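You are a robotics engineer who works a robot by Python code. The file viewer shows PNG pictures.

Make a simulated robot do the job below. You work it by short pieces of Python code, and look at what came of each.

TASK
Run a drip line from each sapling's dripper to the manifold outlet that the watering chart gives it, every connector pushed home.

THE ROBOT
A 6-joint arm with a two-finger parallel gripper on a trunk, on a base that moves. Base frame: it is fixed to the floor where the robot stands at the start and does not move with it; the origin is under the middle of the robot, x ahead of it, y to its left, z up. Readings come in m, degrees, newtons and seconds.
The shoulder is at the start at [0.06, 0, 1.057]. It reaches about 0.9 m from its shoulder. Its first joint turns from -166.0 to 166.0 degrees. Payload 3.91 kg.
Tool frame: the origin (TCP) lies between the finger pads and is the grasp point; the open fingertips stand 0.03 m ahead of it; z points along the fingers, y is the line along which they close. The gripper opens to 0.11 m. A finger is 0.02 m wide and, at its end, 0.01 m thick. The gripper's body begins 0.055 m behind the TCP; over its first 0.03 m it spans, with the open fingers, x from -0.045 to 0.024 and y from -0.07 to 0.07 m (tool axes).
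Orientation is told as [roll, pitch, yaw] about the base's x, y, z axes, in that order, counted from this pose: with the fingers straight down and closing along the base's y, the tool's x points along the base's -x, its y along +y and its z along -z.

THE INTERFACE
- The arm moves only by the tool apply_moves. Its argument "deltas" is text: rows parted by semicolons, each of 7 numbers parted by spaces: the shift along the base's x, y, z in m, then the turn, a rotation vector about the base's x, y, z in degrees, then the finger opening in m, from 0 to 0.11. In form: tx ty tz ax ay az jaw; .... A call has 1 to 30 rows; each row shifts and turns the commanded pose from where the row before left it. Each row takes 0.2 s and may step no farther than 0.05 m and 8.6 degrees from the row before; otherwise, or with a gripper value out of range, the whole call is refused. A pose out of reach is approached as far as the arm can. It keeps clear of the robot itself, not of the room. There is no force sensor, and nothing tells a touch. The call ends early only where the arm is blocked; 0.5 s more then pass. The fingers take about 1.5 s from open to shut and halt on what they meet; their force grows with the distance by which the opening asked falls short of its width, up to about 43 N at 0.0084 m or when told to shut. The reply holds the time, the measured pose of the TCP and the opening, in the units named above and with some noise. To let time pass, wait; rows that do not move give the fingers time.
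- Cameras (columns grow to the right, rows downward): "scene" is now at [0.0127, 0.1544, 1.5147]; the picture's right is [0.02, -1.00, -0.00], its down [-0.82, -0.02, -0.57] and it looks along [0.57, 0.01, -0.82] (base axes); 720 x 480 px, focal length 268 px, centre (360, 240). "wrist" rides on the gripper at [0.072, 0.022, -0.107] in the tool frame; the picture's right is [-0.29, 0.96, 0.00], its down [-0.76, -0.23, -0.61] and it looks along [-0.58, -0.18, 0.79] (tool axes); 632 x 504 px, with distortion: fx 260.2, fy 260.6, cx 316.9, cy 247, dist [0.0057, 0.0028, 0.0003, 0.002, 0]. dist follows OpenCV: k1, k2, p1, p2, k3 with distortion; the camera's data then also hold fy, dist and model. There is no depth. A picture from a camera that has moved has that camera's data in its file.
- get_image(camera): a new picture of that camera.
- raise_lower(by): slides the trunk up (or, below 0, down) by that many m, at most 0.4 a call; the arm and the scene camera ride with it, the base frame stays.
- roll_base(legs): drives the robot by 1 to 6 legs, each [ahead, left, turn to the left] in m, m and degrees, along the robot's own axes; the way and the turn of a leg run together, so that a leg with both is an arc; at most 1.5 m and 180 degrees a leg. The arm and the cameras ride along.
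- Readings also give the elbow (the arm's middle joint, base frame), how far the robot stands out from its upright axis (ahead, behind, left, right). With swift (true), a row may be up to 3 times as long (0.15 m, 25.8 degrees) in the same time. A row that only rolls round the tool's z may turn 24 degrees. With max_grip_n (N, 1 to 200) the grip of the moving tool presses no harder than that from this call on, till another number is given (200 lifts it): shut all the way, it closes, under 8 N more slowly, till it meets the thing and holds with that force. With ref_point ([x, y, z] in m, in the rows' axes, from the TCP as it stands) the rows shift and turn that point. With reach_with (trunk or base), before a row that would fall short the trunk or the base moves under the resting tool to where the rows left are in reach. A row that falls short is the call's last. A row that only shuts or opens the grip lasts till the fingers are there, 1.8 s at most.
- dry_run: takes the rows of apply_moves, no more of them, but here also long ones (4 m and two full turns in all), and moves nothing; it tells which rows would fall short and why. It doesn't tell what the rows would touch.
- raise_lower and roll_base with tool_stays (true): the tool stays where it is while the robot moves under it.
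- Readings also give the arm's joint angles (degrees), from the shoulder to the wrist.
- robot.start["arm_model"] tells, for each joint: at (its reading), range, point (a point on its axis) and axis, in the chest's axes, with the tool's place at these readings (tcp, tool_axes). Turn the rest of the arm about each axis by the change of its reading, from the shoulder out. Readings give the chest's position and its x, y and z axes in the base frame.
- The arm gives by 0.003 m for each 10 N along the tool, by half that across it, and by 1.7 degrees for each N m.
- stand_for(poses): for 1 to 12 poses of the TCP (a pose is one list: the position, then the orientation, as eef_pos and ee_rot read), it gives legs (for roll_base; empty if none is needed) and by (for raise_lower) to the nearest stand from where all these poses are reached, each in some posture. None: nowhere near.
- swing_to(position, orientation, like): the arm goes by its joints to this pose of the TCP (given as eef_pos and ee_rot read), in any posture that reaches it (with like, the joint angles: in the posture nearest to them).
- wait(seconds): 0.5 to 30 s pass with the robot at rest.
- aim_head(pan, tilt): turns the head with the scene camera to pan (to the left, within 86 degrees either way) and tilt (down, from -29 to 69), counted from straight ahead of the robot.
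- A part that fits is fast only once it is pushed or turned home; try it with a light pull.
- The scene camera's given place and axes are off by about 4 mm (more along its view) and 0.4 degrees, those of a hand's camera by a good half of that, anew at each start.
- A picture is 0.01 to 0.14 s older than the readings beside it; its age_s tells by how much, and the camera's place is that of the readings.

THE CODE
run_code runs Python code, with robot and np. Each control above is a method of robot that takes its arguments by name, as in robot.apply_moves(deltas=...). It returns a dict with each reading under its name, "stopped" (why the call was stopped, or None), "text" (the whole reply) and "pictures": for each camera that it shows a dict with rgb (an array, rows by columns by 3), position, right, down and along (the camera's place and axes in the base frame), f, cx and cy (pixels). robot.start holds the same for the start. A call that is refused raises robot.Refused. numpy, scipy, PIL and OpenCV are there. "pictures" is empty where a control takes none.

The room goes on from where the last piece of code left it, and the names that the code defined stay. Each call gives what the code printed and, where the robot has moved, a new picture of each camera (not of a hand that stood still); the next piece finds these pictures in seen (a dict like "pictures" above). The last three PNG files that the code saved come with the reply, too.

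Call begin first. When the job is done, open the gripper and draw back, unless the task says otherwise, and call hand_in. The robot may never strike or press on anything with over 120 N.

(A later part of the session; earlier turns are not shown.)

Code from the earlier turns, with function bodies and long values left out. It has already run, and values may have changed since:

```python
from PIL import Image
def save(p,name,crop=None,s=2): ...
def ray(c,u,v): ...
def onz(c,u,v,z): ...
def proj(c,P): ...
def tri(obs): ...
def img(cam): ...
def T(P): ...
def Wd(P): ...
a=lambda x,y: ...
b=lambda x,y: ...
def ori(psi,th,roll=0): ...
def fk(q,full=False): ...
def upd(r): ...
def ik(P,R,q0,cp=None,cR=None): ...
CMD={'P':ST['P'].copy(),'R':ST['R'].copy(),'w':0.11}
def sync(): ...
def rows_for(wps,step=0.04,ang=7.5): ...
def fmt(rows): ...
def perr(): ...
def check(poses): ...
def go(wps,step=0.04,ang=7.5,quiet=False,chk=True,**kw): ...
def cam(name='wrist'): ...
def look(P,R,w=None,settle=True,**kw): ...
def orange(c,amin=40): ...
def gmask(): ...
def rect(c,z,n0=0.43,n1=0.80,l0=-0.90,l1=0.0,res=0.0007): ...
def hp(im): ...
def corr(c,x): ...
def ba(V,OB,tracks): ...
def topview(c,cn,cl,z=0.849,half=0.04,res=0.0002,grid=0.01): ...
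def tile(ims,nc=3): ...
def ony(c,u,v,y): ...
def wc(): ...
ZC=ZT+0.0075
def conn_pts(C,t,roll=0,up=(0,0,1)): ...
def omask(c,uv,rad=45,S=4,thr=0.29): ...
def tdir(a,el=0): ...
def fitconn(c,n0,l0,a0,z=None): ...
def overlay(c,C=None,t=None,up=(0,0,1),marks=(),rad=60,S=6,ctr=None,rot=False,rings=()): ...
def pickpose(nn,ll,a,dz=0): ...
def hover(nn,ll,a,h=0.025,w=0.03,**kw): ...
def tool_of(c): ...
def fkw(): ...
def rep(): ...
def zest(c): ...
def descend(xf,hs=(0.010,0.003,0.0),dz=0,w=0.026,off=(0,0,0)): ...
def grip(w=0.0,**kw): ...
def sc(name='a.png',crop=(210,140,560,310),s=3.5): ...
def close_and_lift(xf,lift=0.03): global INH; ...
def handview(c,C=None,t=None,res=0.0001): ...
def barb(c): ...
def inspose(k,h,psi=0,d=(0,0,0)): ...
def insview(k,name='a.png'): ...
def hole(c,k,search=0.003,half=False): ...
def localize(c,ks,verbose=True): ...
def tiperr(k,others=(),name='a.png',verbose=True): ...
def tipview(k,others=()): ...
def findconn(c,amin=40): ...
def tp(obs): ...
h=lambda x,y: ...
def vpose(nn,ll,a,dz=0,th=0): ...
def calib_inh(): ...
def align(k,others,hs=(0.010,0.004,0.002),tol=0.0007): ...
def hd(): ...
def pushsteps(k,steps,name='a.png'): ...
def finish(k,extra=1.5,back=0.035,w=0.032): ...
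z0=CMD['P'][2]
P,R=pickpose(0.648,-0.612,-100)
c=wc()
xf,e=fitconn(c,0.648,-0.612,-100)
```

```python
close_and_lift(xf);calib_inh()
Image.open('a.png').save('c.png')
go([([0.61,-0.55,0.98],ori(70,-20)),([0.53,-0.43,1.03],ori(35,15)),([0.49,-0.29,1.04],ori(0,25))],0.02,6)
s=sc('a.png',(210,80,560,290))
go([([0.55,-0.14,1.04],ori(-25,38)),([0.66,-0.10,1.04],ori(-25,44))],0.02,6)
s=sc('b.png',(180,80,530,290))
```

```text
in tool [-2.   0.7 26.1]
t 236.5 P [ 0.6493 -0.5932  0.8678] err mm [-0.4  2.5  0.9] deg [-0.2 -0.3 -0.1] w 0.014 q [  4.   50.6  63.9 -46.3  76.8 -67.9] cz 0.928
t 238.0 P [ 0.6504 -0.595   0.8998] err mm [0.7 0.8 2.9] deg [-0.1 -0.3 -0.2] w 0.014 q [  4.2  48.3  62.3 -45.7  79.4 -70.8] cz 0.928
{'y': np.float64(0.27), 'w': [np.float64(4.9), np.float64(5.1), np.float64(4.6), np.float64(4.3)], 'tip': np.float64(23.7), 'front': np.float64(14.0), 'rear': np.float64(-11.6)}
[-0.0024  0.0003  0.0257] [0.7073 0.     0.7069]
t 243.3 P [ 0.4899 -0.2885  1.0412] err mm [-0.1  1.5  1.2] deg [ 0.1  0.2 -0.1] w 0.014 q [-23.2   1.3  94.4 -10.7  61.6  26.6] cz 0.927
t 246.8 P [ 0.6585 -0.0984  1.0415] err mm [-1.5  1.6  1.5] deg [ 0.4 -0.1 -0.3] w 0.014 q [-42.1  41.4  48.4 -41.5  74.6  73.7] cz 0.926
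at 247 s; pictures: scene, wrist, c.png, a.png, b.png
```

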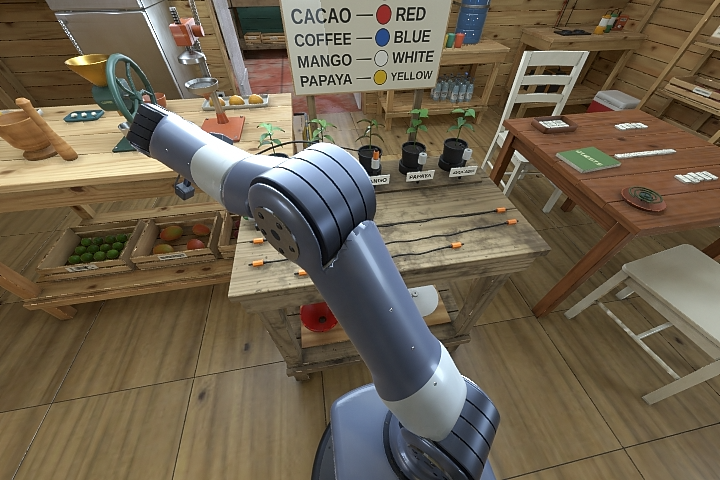

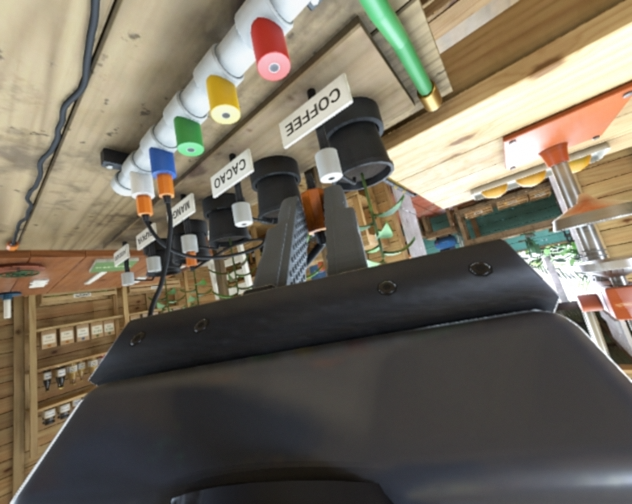

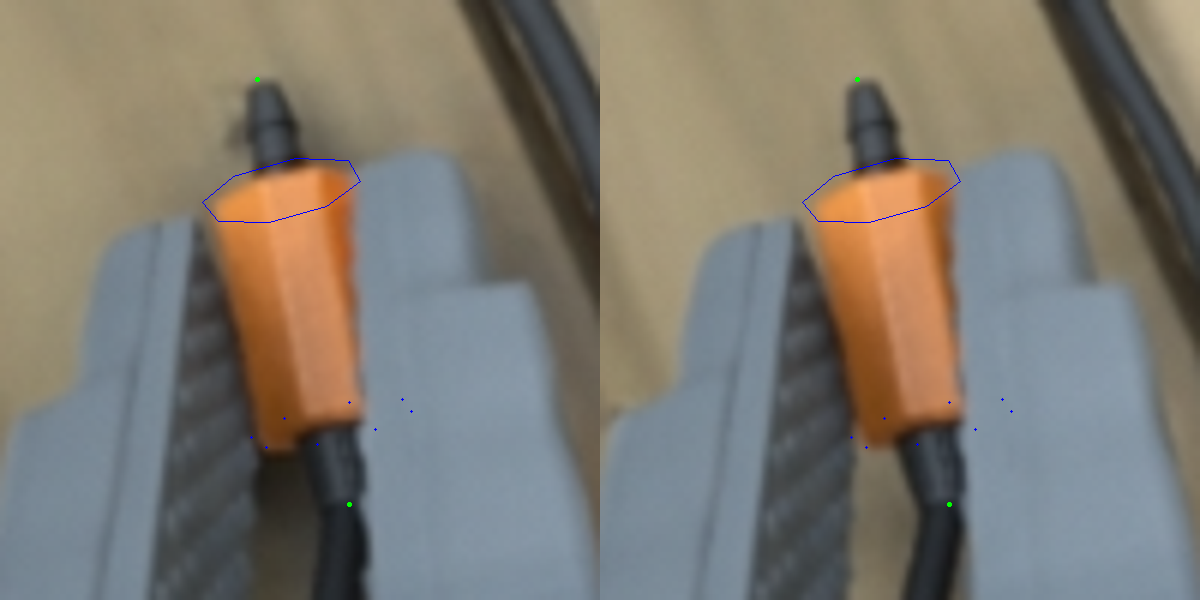

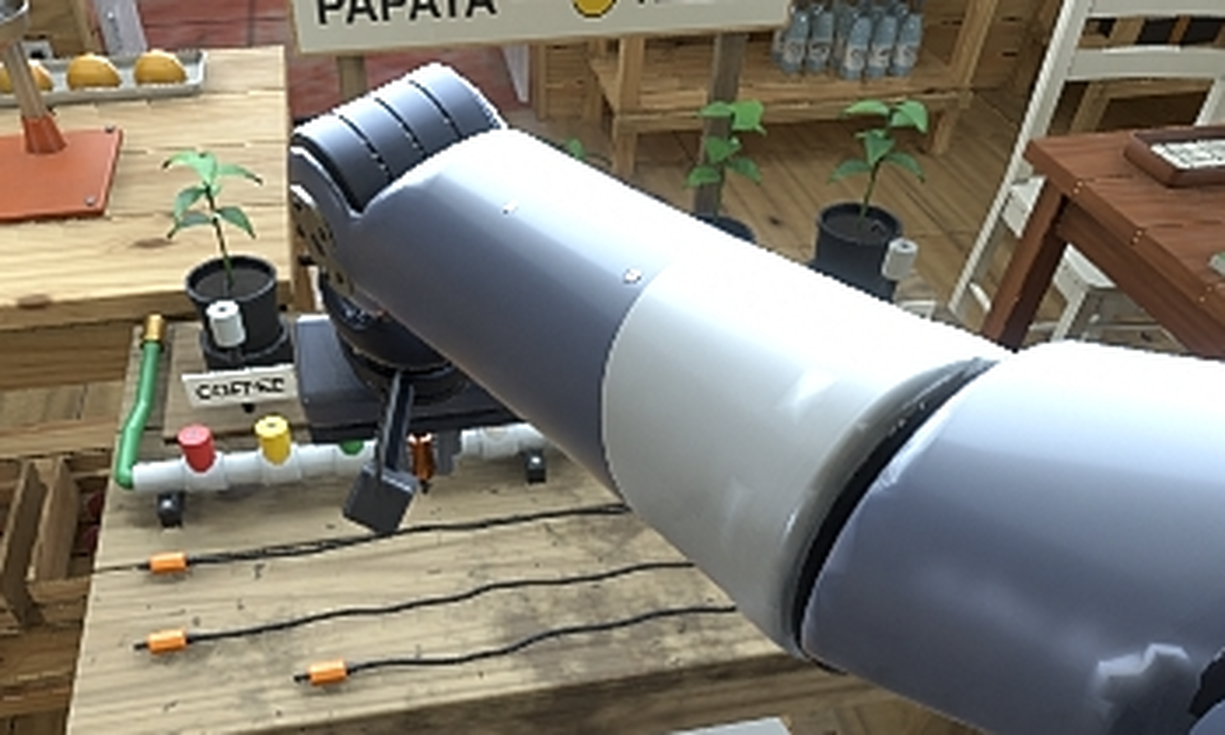

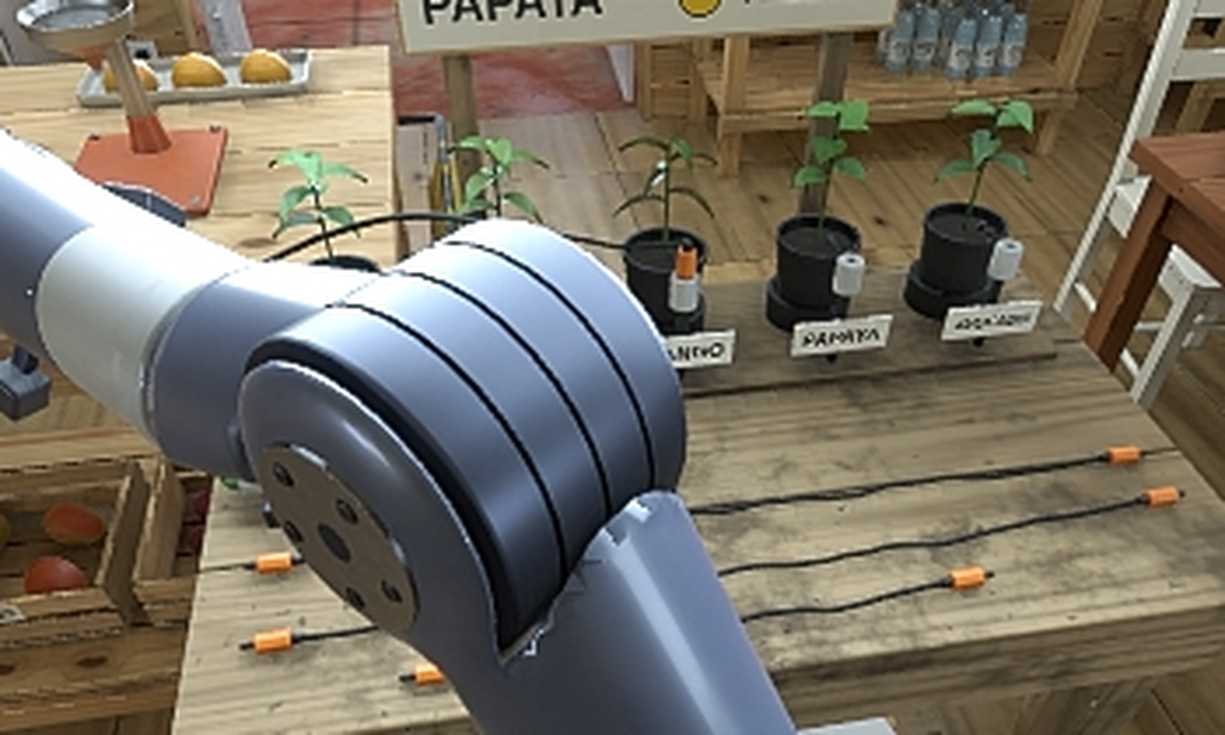

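```python
P,R=inspose('d1',0.025,psi=-25)
go([(P+[-0.02,0.01,0.005],R),(P,R)],0.015,6);upd(robot.wait(seconds=0.5))
def align(k,others,hs=(0.010,0.005,0.0025),tol=0.0009,tries=3):
    e,c,ov=tiperr(k,others,None,False);print(barb(c))
    seq=list(hs)+[hs[-1]]*tries
    for i,h_ in enumerate(seq):
        if i>=len(hs) and np.hypot(*e[:2])<tol: break
        g=0.65 if h_<0.006 else 0.85
        go([(CMD['P']+[-g*e[0],-g*e[1],(h_-e[2])*(1 if i<len(hs) else 0.5)],)],step=0.006,chk=False,quiet=True);upd(robot.wait(seconds=0.5))
        e,c,ov=tiperr(k,others,None,False)
    Image.fromarray(ov).save('a.png');return e
e=align('d1',['d2'])
```

```text
t 250.1 P [ 0.7635 -0.1398  1.024 ] err mm [0.5 2.5 0.7] deg [ 0.1  0.2 -0.4] w 0.014 q [-33.   53.4  31.1 -39.   72.6  62.8] cz 0.926
tip-sock [-0.9  2.5 24.9] axis [-0.004  0.001 -1.   ]
{'y': np.float64(-0.05), 'w': [np.float64(5.0), np.float64(4.7), np.float64(4.7), np.float64(4.3)], 'tip': np.float64(24.4), 'front': np.float64(14.5), 'rear': np.float64(-11.5)}
tip-sock [-0.3  0.1  9.9] axis [-0.003  0.    -1.   ]
tip-sock [ 0.4 -0.5  4.9] axis [-0.004  0.001 -1.   ]
tip-sock [0.4 0.3 3. ] axis [-0.004  0.001 -1.   ]
at 255 s; pictures: scene, wrist, a.png
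```

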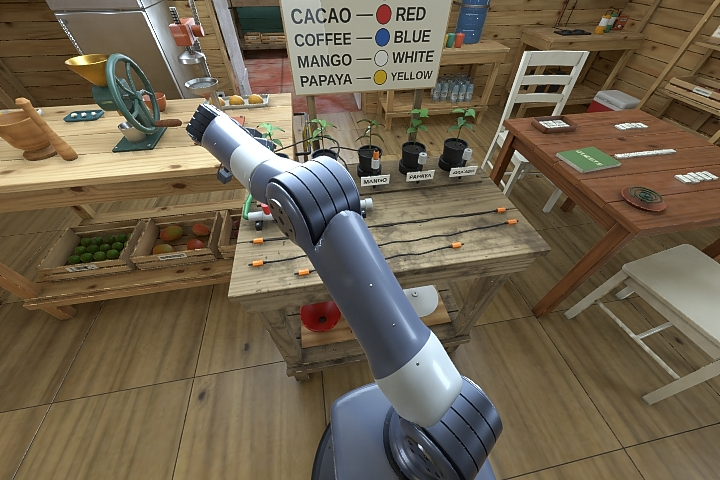

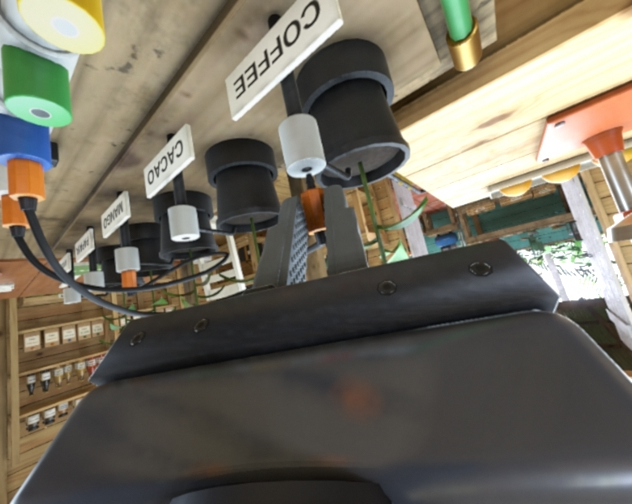

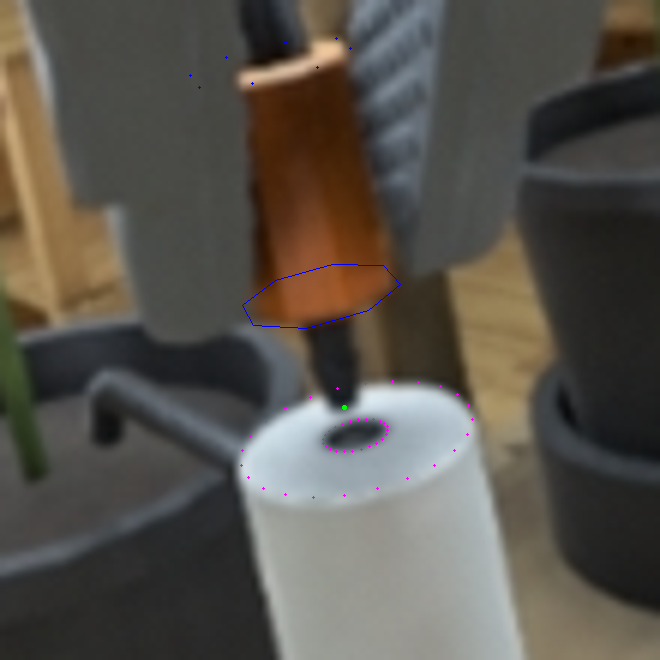

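```python
pushsteps('d1',[(0,-4.5),(0.0,-3)])
```

```text
tip-sock [1.1 0.2 0. ] eef [-0.4  0.6  0. ] arm err [-0.9  2.5  1.9] [ 0.1  0.3 -0.4]
tip-sock [-0.5  1.6 -3.5] eef [-0.3  1.3 -2.9] arm err [-1.1  3.1  1.8] [ 0.1 -0.  -0.3]
at 257 s; pictures: scene, wrist, a.png
```

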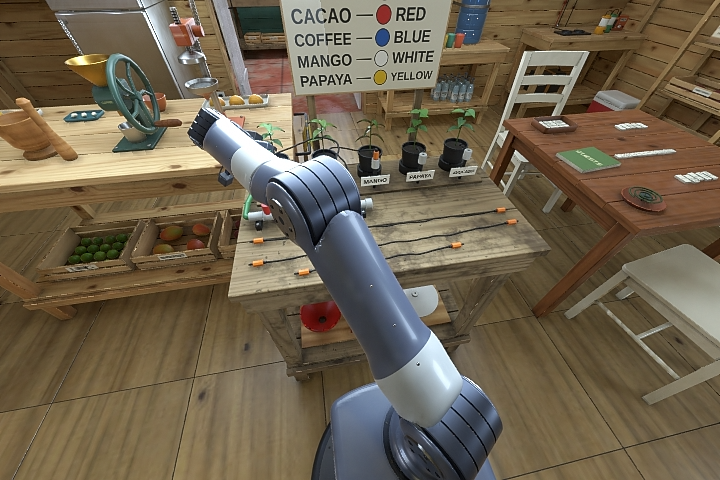

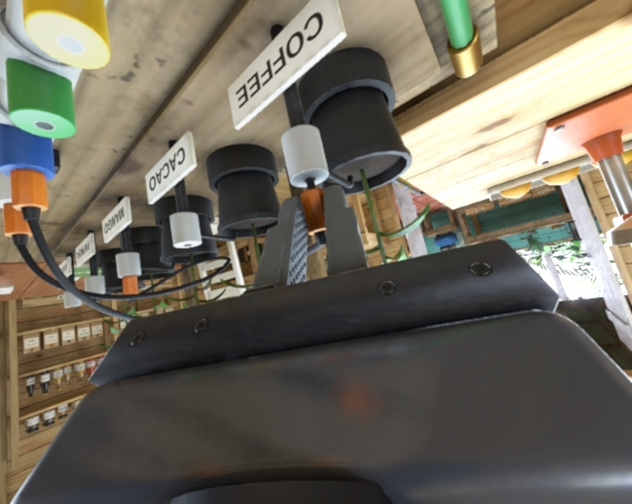

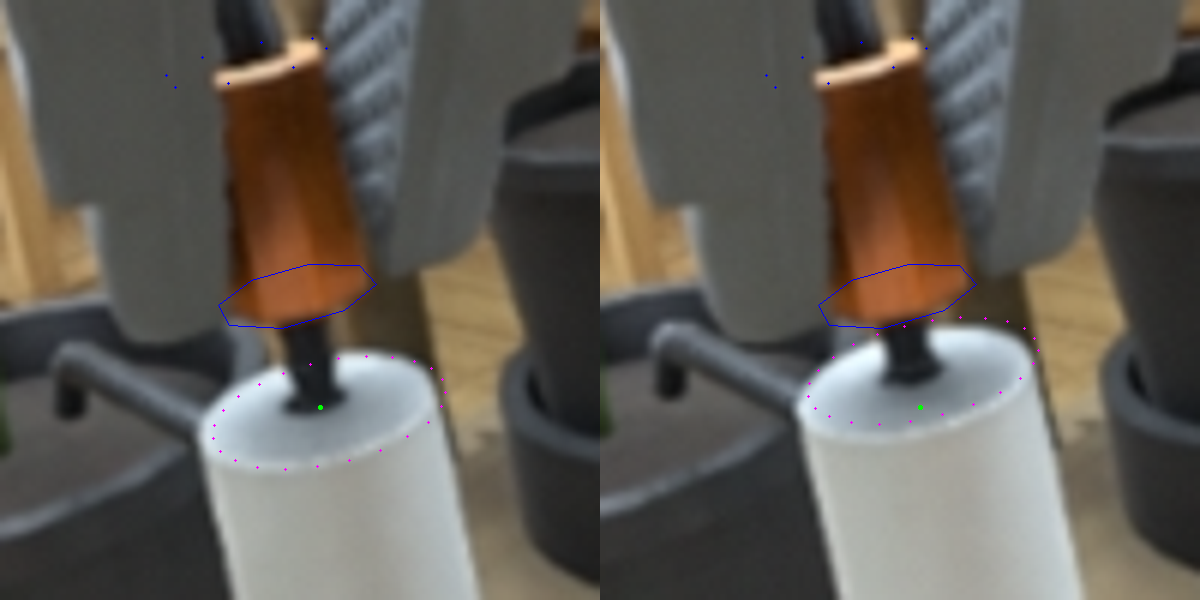

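```python
pushsteps('d1',[(0.9,-8),(0.9,-5.5),(0.6,-3)])
```

```text
tip-sock [-0.5  1.3 -5.5] eef [-0.4  1.1 -6.1] arm err [-2.1  3.6  6.5] [-0.1 -0.3 -0.5]
tip-sock [ -1.7   2.1 -11.2] eef [ -0.5   1.7 -11.7] arm err [-2.7  4.5  6.5] [-0.1  0.  -0.6]
tip-sock [ -0.4   1.5 -11.4] eef [ -0.5   1.8 -11.8] arm err [-3.6  4.7  9.3] [ 0.1 -0.3 -0.4]
at 261 s; pictures: scene, wrist, a.png
```

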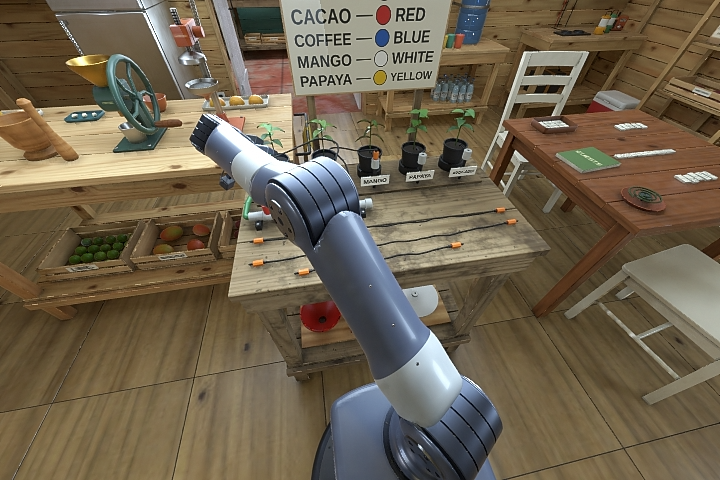

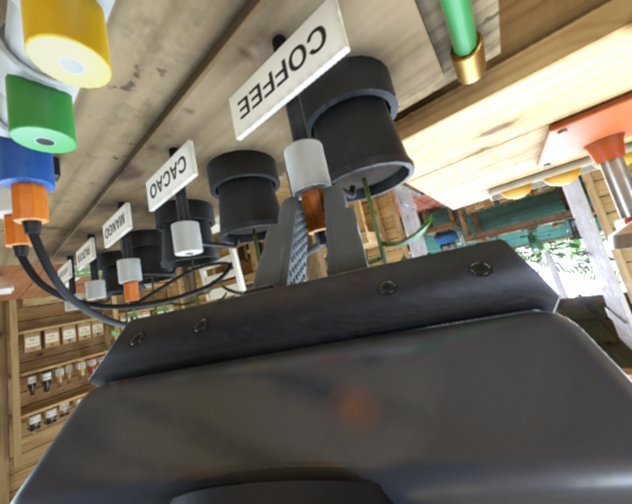

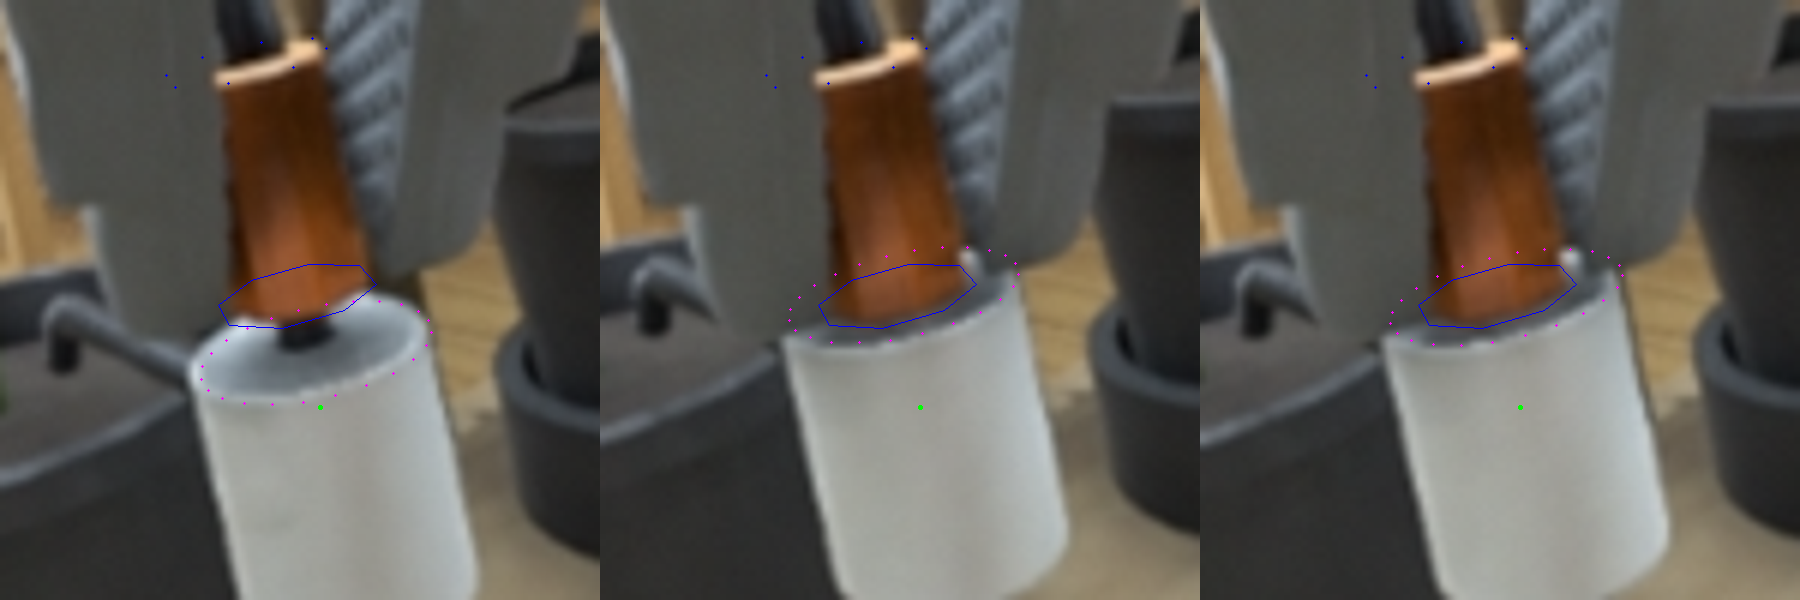

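```python
finish('d1',extra=1.0)
go([(CMD['P']-hd()*0.05+[0,0,0.03],),([0.60,-0.12,1.10],ori(-15,30)),([0.58,-0.27,1.10],ori(0,28),0.09)])
upd(robot.wait(seconds=0.5));c=wc();save(np.rot90(c['rgb'][:330],2).copy(),'b.png',None,2.2);cA=c
go([([0.55,-0.50,1.12],ori(35,10),0.03),([0.60,-0.75,1.02],ori(90,-45))])
s=sc('c.png',(230,100,460,260),5)
```

```text
tip-sock [ -1.2   1.5 -11.4] eef [ -0.4   1.7 -11.8] arm err [-4.   4.8 10.2] [-0.1 -0.6 -0.3]
tip-sock [ -1.    1.3 -10.8] eef [ -0.5   1.7 -11.8] arm err [-1.2  3.7  0.7] [-0.1  0.  -0.4]
tip-sock [ -2.2   0.4 -10.4] eef [ -0.4   1.6 -11.7] arm err [-0.4  3.4 -2.1] [-0.   0.3 -0.5]
tip-sock [ -0.8   1.6 -11.2] eef [ -0.4   1.7 -11.7] arm err [-1.1  3.6  2.4] [ 0.1  0.1 -0.4]
t 267.6 P [ 0.7298 -0.1249  0.9916] err mm [-2.3  4.5  1.3] deg [ 0.1  0.1 -0.4] w 0.0319 q [-35.8  49.9  42.7 -41.9  68.3  70.8] cz 0.927
t 270.4 P [ 0.5796 -0.2669  1.1011] err mm [-0.4  3.1  1.1] deg [ 0.2  0.1 -0.3] w 0.0895 q [-21.6  13.3  72.4 -10.7  68.4  23.8] cz 0.927
t 275.2 P [ 0.5992 -0.7468  1.0216] err mm [-0.8  3.2  1.6] deg [ 0.1 -0.4 -0.4] w 0.03 q [ 21.6  35.3  62.2 -44.6  69.4 -99.6] cz 0.926
at 275 s; pictures: scene, wrist, a.png, b.png, c.png
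```

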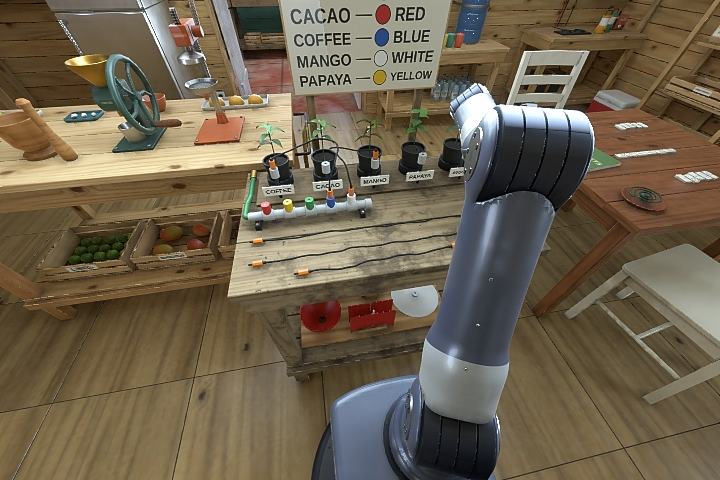

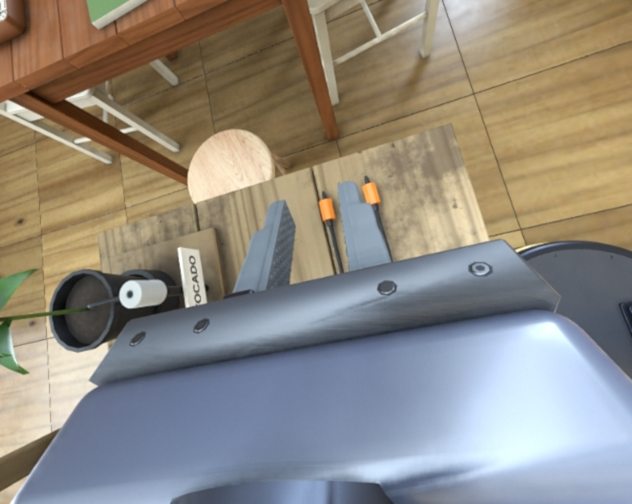

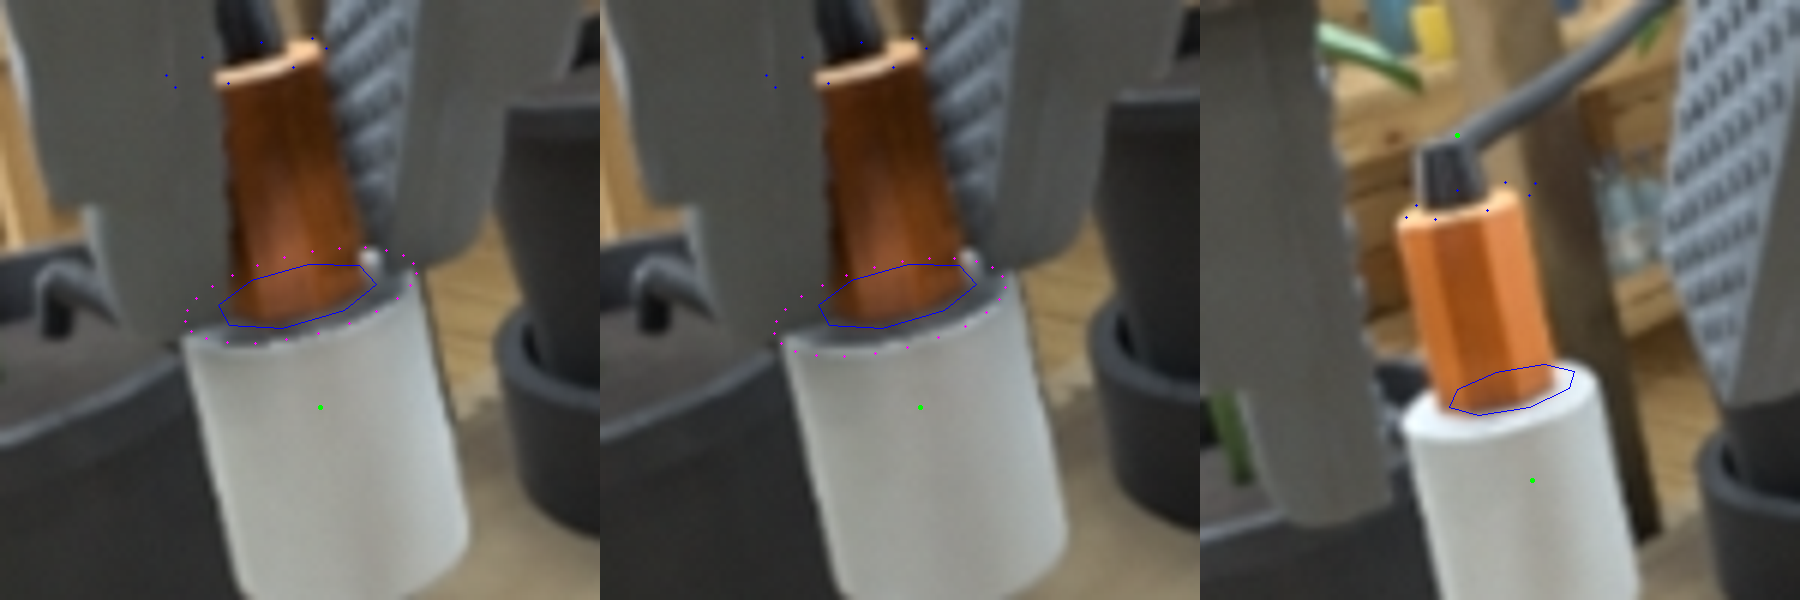

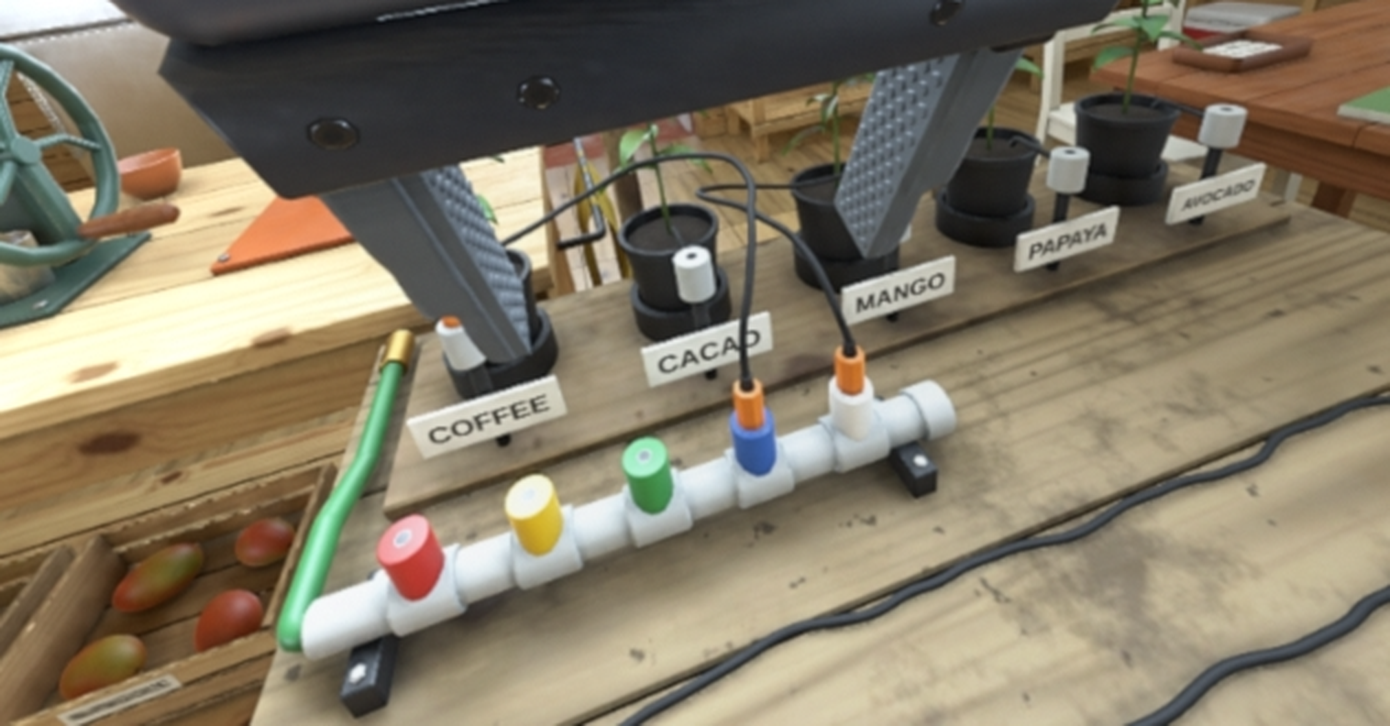

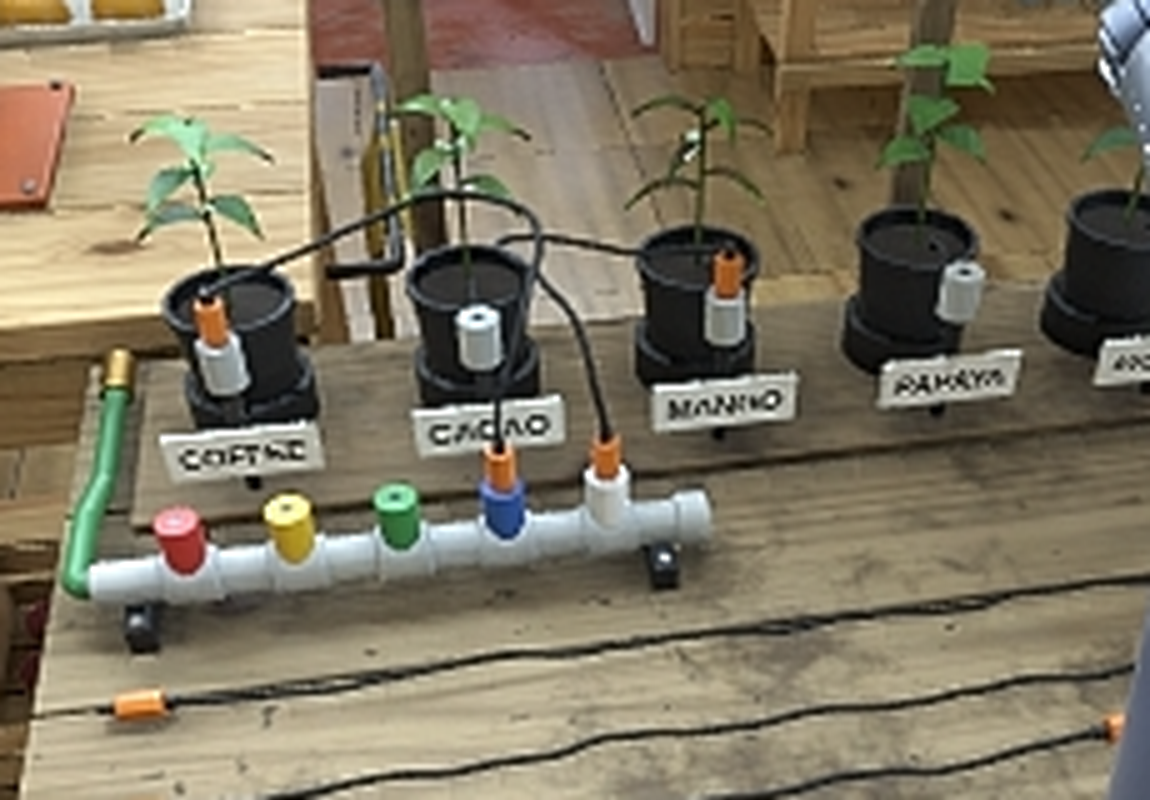

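```python
go([([0.54,-0.55,1.10],ori(45,-10)),([0.52,-0.35,1.08],ori(-20,0)),([0.48,-0.24,0.97],ori(-88,-45))])
xf,c=hover(0.480,-0.207,92,h=0.02,w=0.03)
Ct=descend(xf,hs=(0.006,0.0),dz=0.0,w=0.03,off=-0.0015*tdir(xf[2]))
```

```text
t 281.3 P [ 0.4814 -0.2368  0.9726] err mm [1.4 3.2 2.6] deg [-0.1  0.6 -0.1] w 0.03 q [-4.7 16.8 97.7 48.1 71.4 74.4] cz 0.927
t 283.8 P [ 0.482  -0.2203  0.8899] err mm [1.4 2.7 1.1] deg [-0.1  0.7  0.1] w 0.03 q [ -7.2  25.2 103.4  53.7  60.8  64. ] cz 0.927
fit [ 0.48   -0.2075 91.3985 -1.5234] 0.38356246404781225
h 0.006 fit [ 0.48   -0.2076 91.302  -1.5028] 0.4 move [ -0.3  -5.7 -15.8]
h 0.0 fit [ 0.4807 -0.209  91.6625 -1.8304] 0.72 move [ 0.3 -1.2 -6.9]
in tool [-2.2  0.6 26.4] fit [ 0.4808 -0.2089 92.3912 -1.9494] 0.99 z 0.8684099855858108 0.8683999999999998
at 286 s; pictures: scene, wrist, a.png
```

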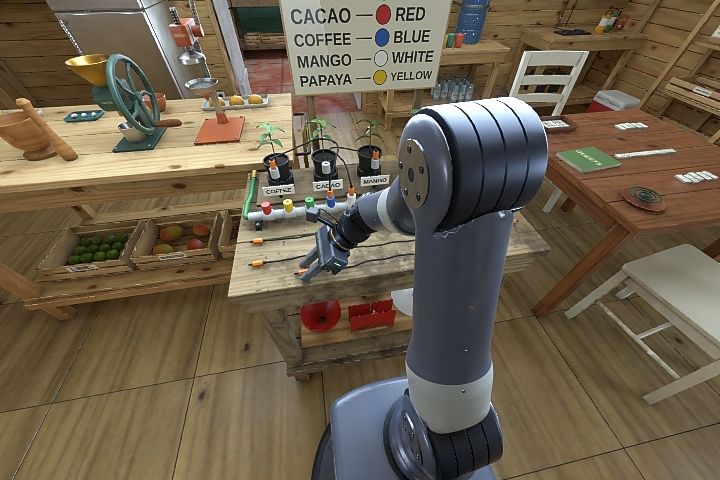

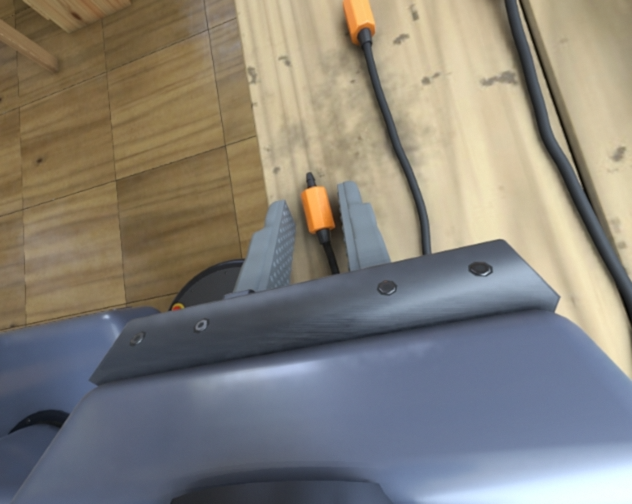

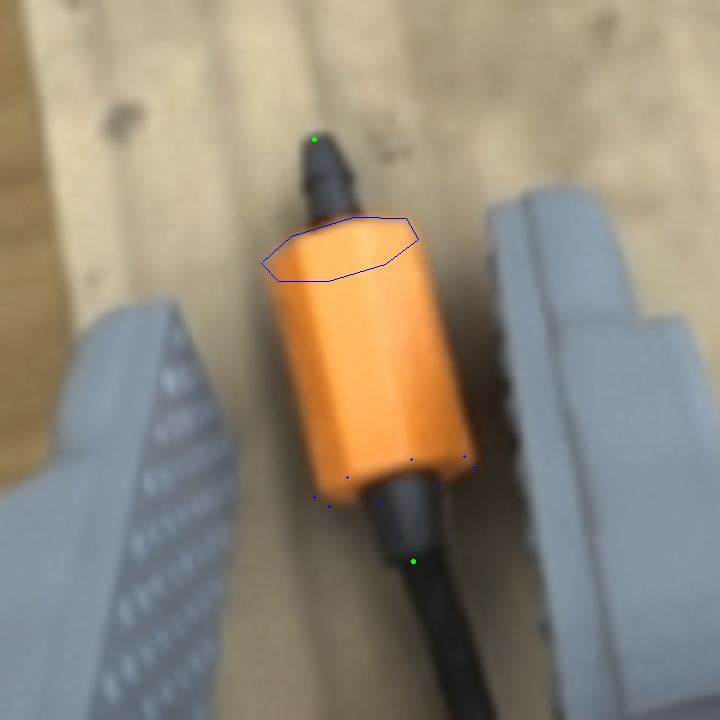

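```python
close_and_lift(xf);calib_inh()
Image.open('a.png').save('c.png')
P,R=inspose('red',0.025,psi=-20)
go([([0.50,-0.15,0.95],ori(-85,-30)),([0.53,-0.085,0.98],ori(-50,15)),([0.60,-0.09,0.985],R),(P+[-0.02,0.008,0.005],R),(P,R)],0.02,6);upd(robot.wait(seconds=0.5))
e=align('red',['yel']);s=sc('b.png')
```

```text
in tool [-2.3  0.5 26.2]
t 286.6 P [ 0.4822 -0.2266  0.868 ] err mm [1.6 3.3 1.9] deg [ 0.2  0.3 -0.2] w 0.014 q [ -6.2  27.6 105.1  56.   58.5  59.4] cz 0.927
t 288.1 P [ 0.4796 -0.228   0.8963] err mm [-1.   1.9  0.2] deg [-0.   0.5 -0.2] w 0.014 q [ -6.1  24.  103.8  53.4  61.5  64.3] cz 0.927
{'y': np.float64(0.32), 'w': [np.float64(5.5), np.float64(5.0), np.float64(5.4), np.float64(5.0)], 'tip': np.float64(25.5), 'front': np.float64(15.7), 'rear': np.float64(-10.4)}
[-0.0015  0.0003  0.0271] [0.708  0.     0.7062]
t 294.2 P [ 0.6642 -0.1101  0.9791] err mm [0.6 3.8 1.4] deg [ 0.1  0.  -0.5] w 0.014 q [-40.6  41.   60.5 -44.7  61.4  77.3] cz 0.926
tip-sock [ 0.4  3.4 26.3] axis [ 0.     0.003 -1.   ]
{'y': np.float64(-0.1), 'w': [np.float64(5.0), np.float64(4.5), np.float64(4.9), np.float64(4.3)], 'tip': np.float64(24.2), 'front': np.float64(14.5), 'rear': np.float64(-11.8)}
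tip-sock [0.  0.2 9.6] axis [-0.     0.003 -1.   ]
tip-sock [ 2.2 -0.2  5.3] axis [ 0.     0.001 -1.   ]
tip-sock [0.4 0.2 2.8] axis [-0.     0.001 -1.   ]
at 298 s; pictures: scene, wrist, c.png, a.png, b.png
```

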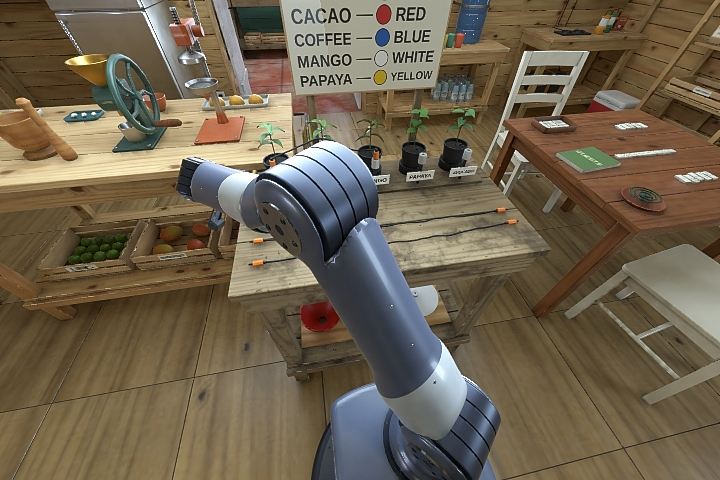

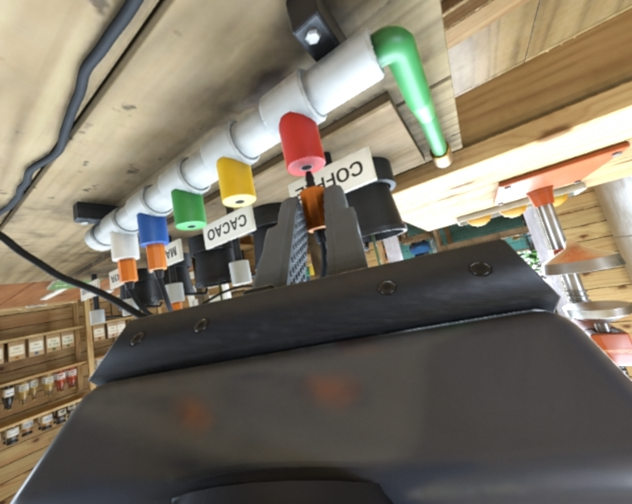

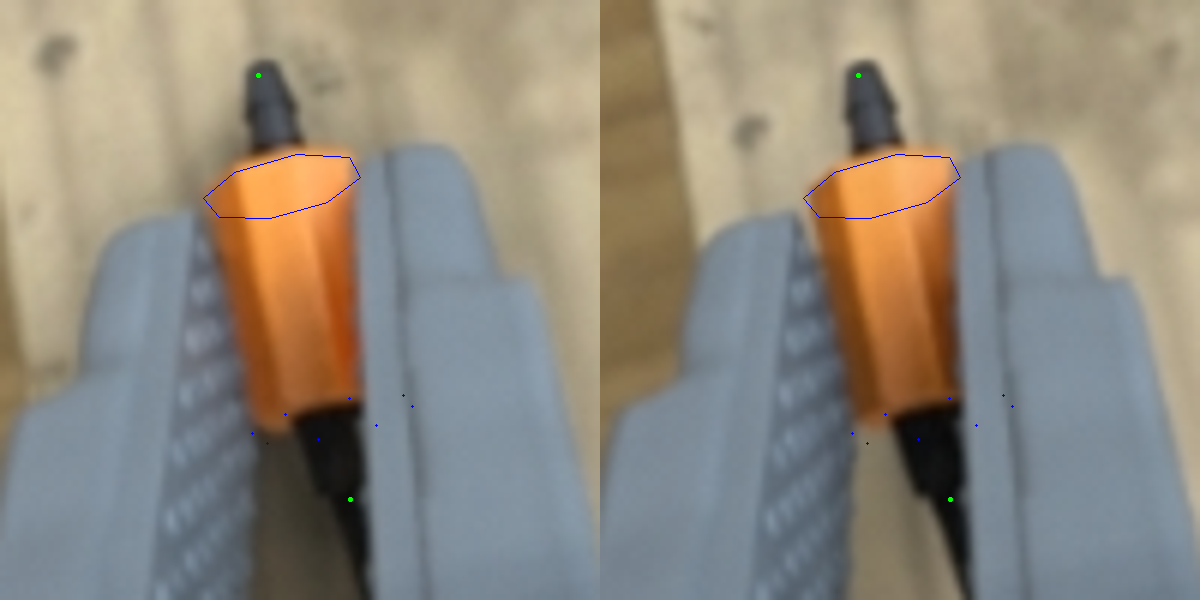

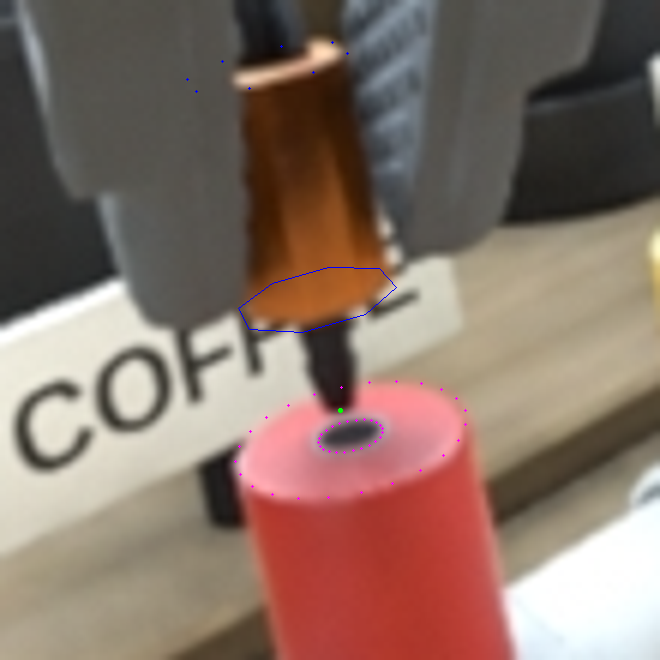

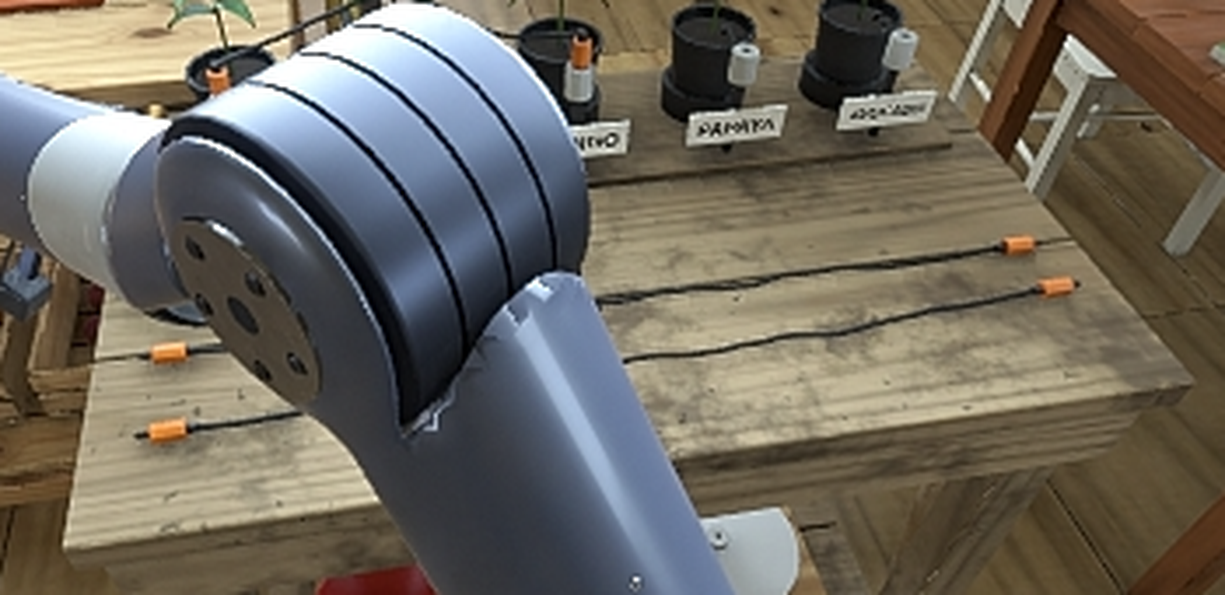

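```python
pushsteps('red',[(0,-4.5),(0.0,-3)])
```

```text
tip-sock [-0.6  1.7 -1.7] eef [ 0.1  0.3 -1.6] arm err [2.  3.2 1.7] [ 0.2  0.  -0.4]
tip-sock [ 0.6  1.4 -4.4] eef [-0.6  1.4 -3.5] arm err [1.  4.5 2.7] [-0.  -0.3 -0.4]
at 301 s; pictures: scene, wrist, a.png
```

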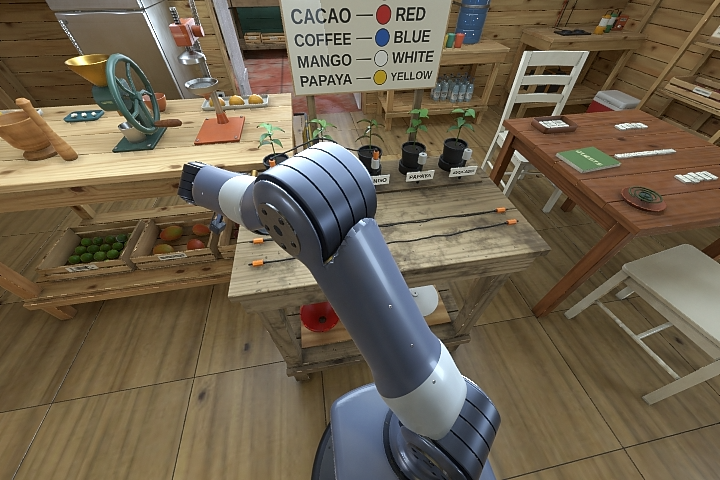

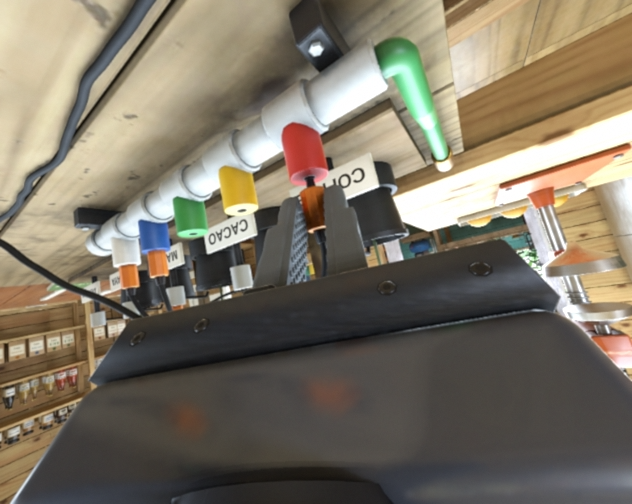

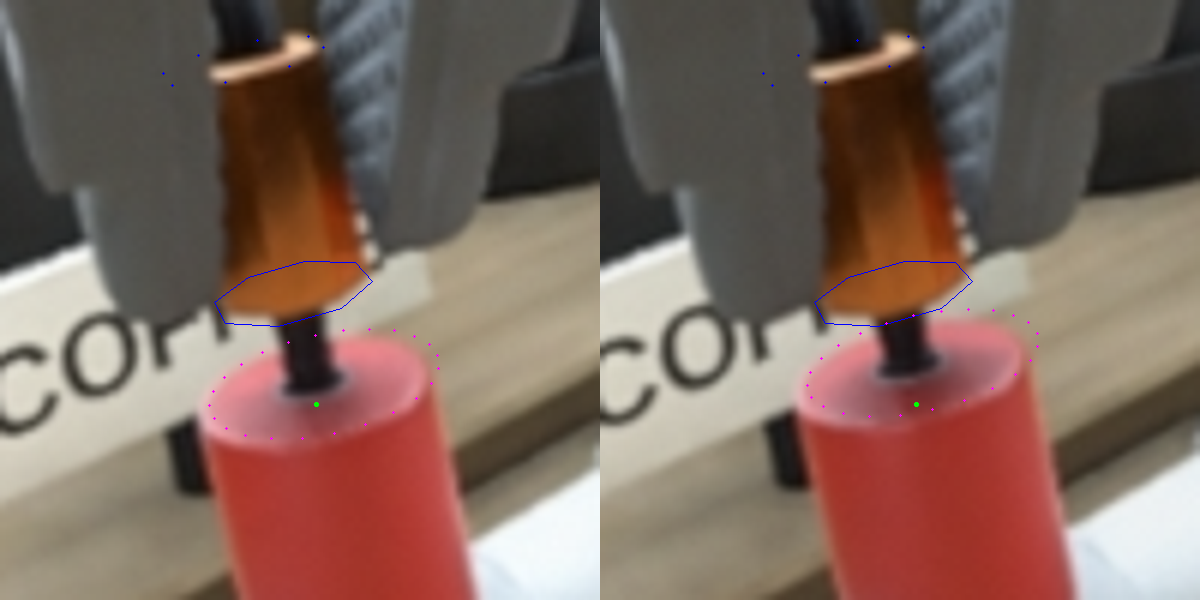

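```python
pushsteps('red',[(0.9,-8),(0.9,-5),(0.6,-3)])
```

```text
tip-sock [ 0.5  0.9 -8.1] eef [ 0.8  2.1 -8.6] arm err [1.3 5.5 5.5] [-0.1 -0.5 -0.5]
tip-sock [  1.5   1.3 -12.5] eef [  0.3   1.3 -12.6] arm err [0.1 5.1 6.5] [-0.1 -0.5 -0.6]
tip-sock [  0.3   0.6 -12.8] eef [  0.4   1.6 -12.7] arm err [-0.6  5.4  9.3] [-0.1 -0.8 -0.3]
at 305 s; pictures: scene, wrist, a.png
```

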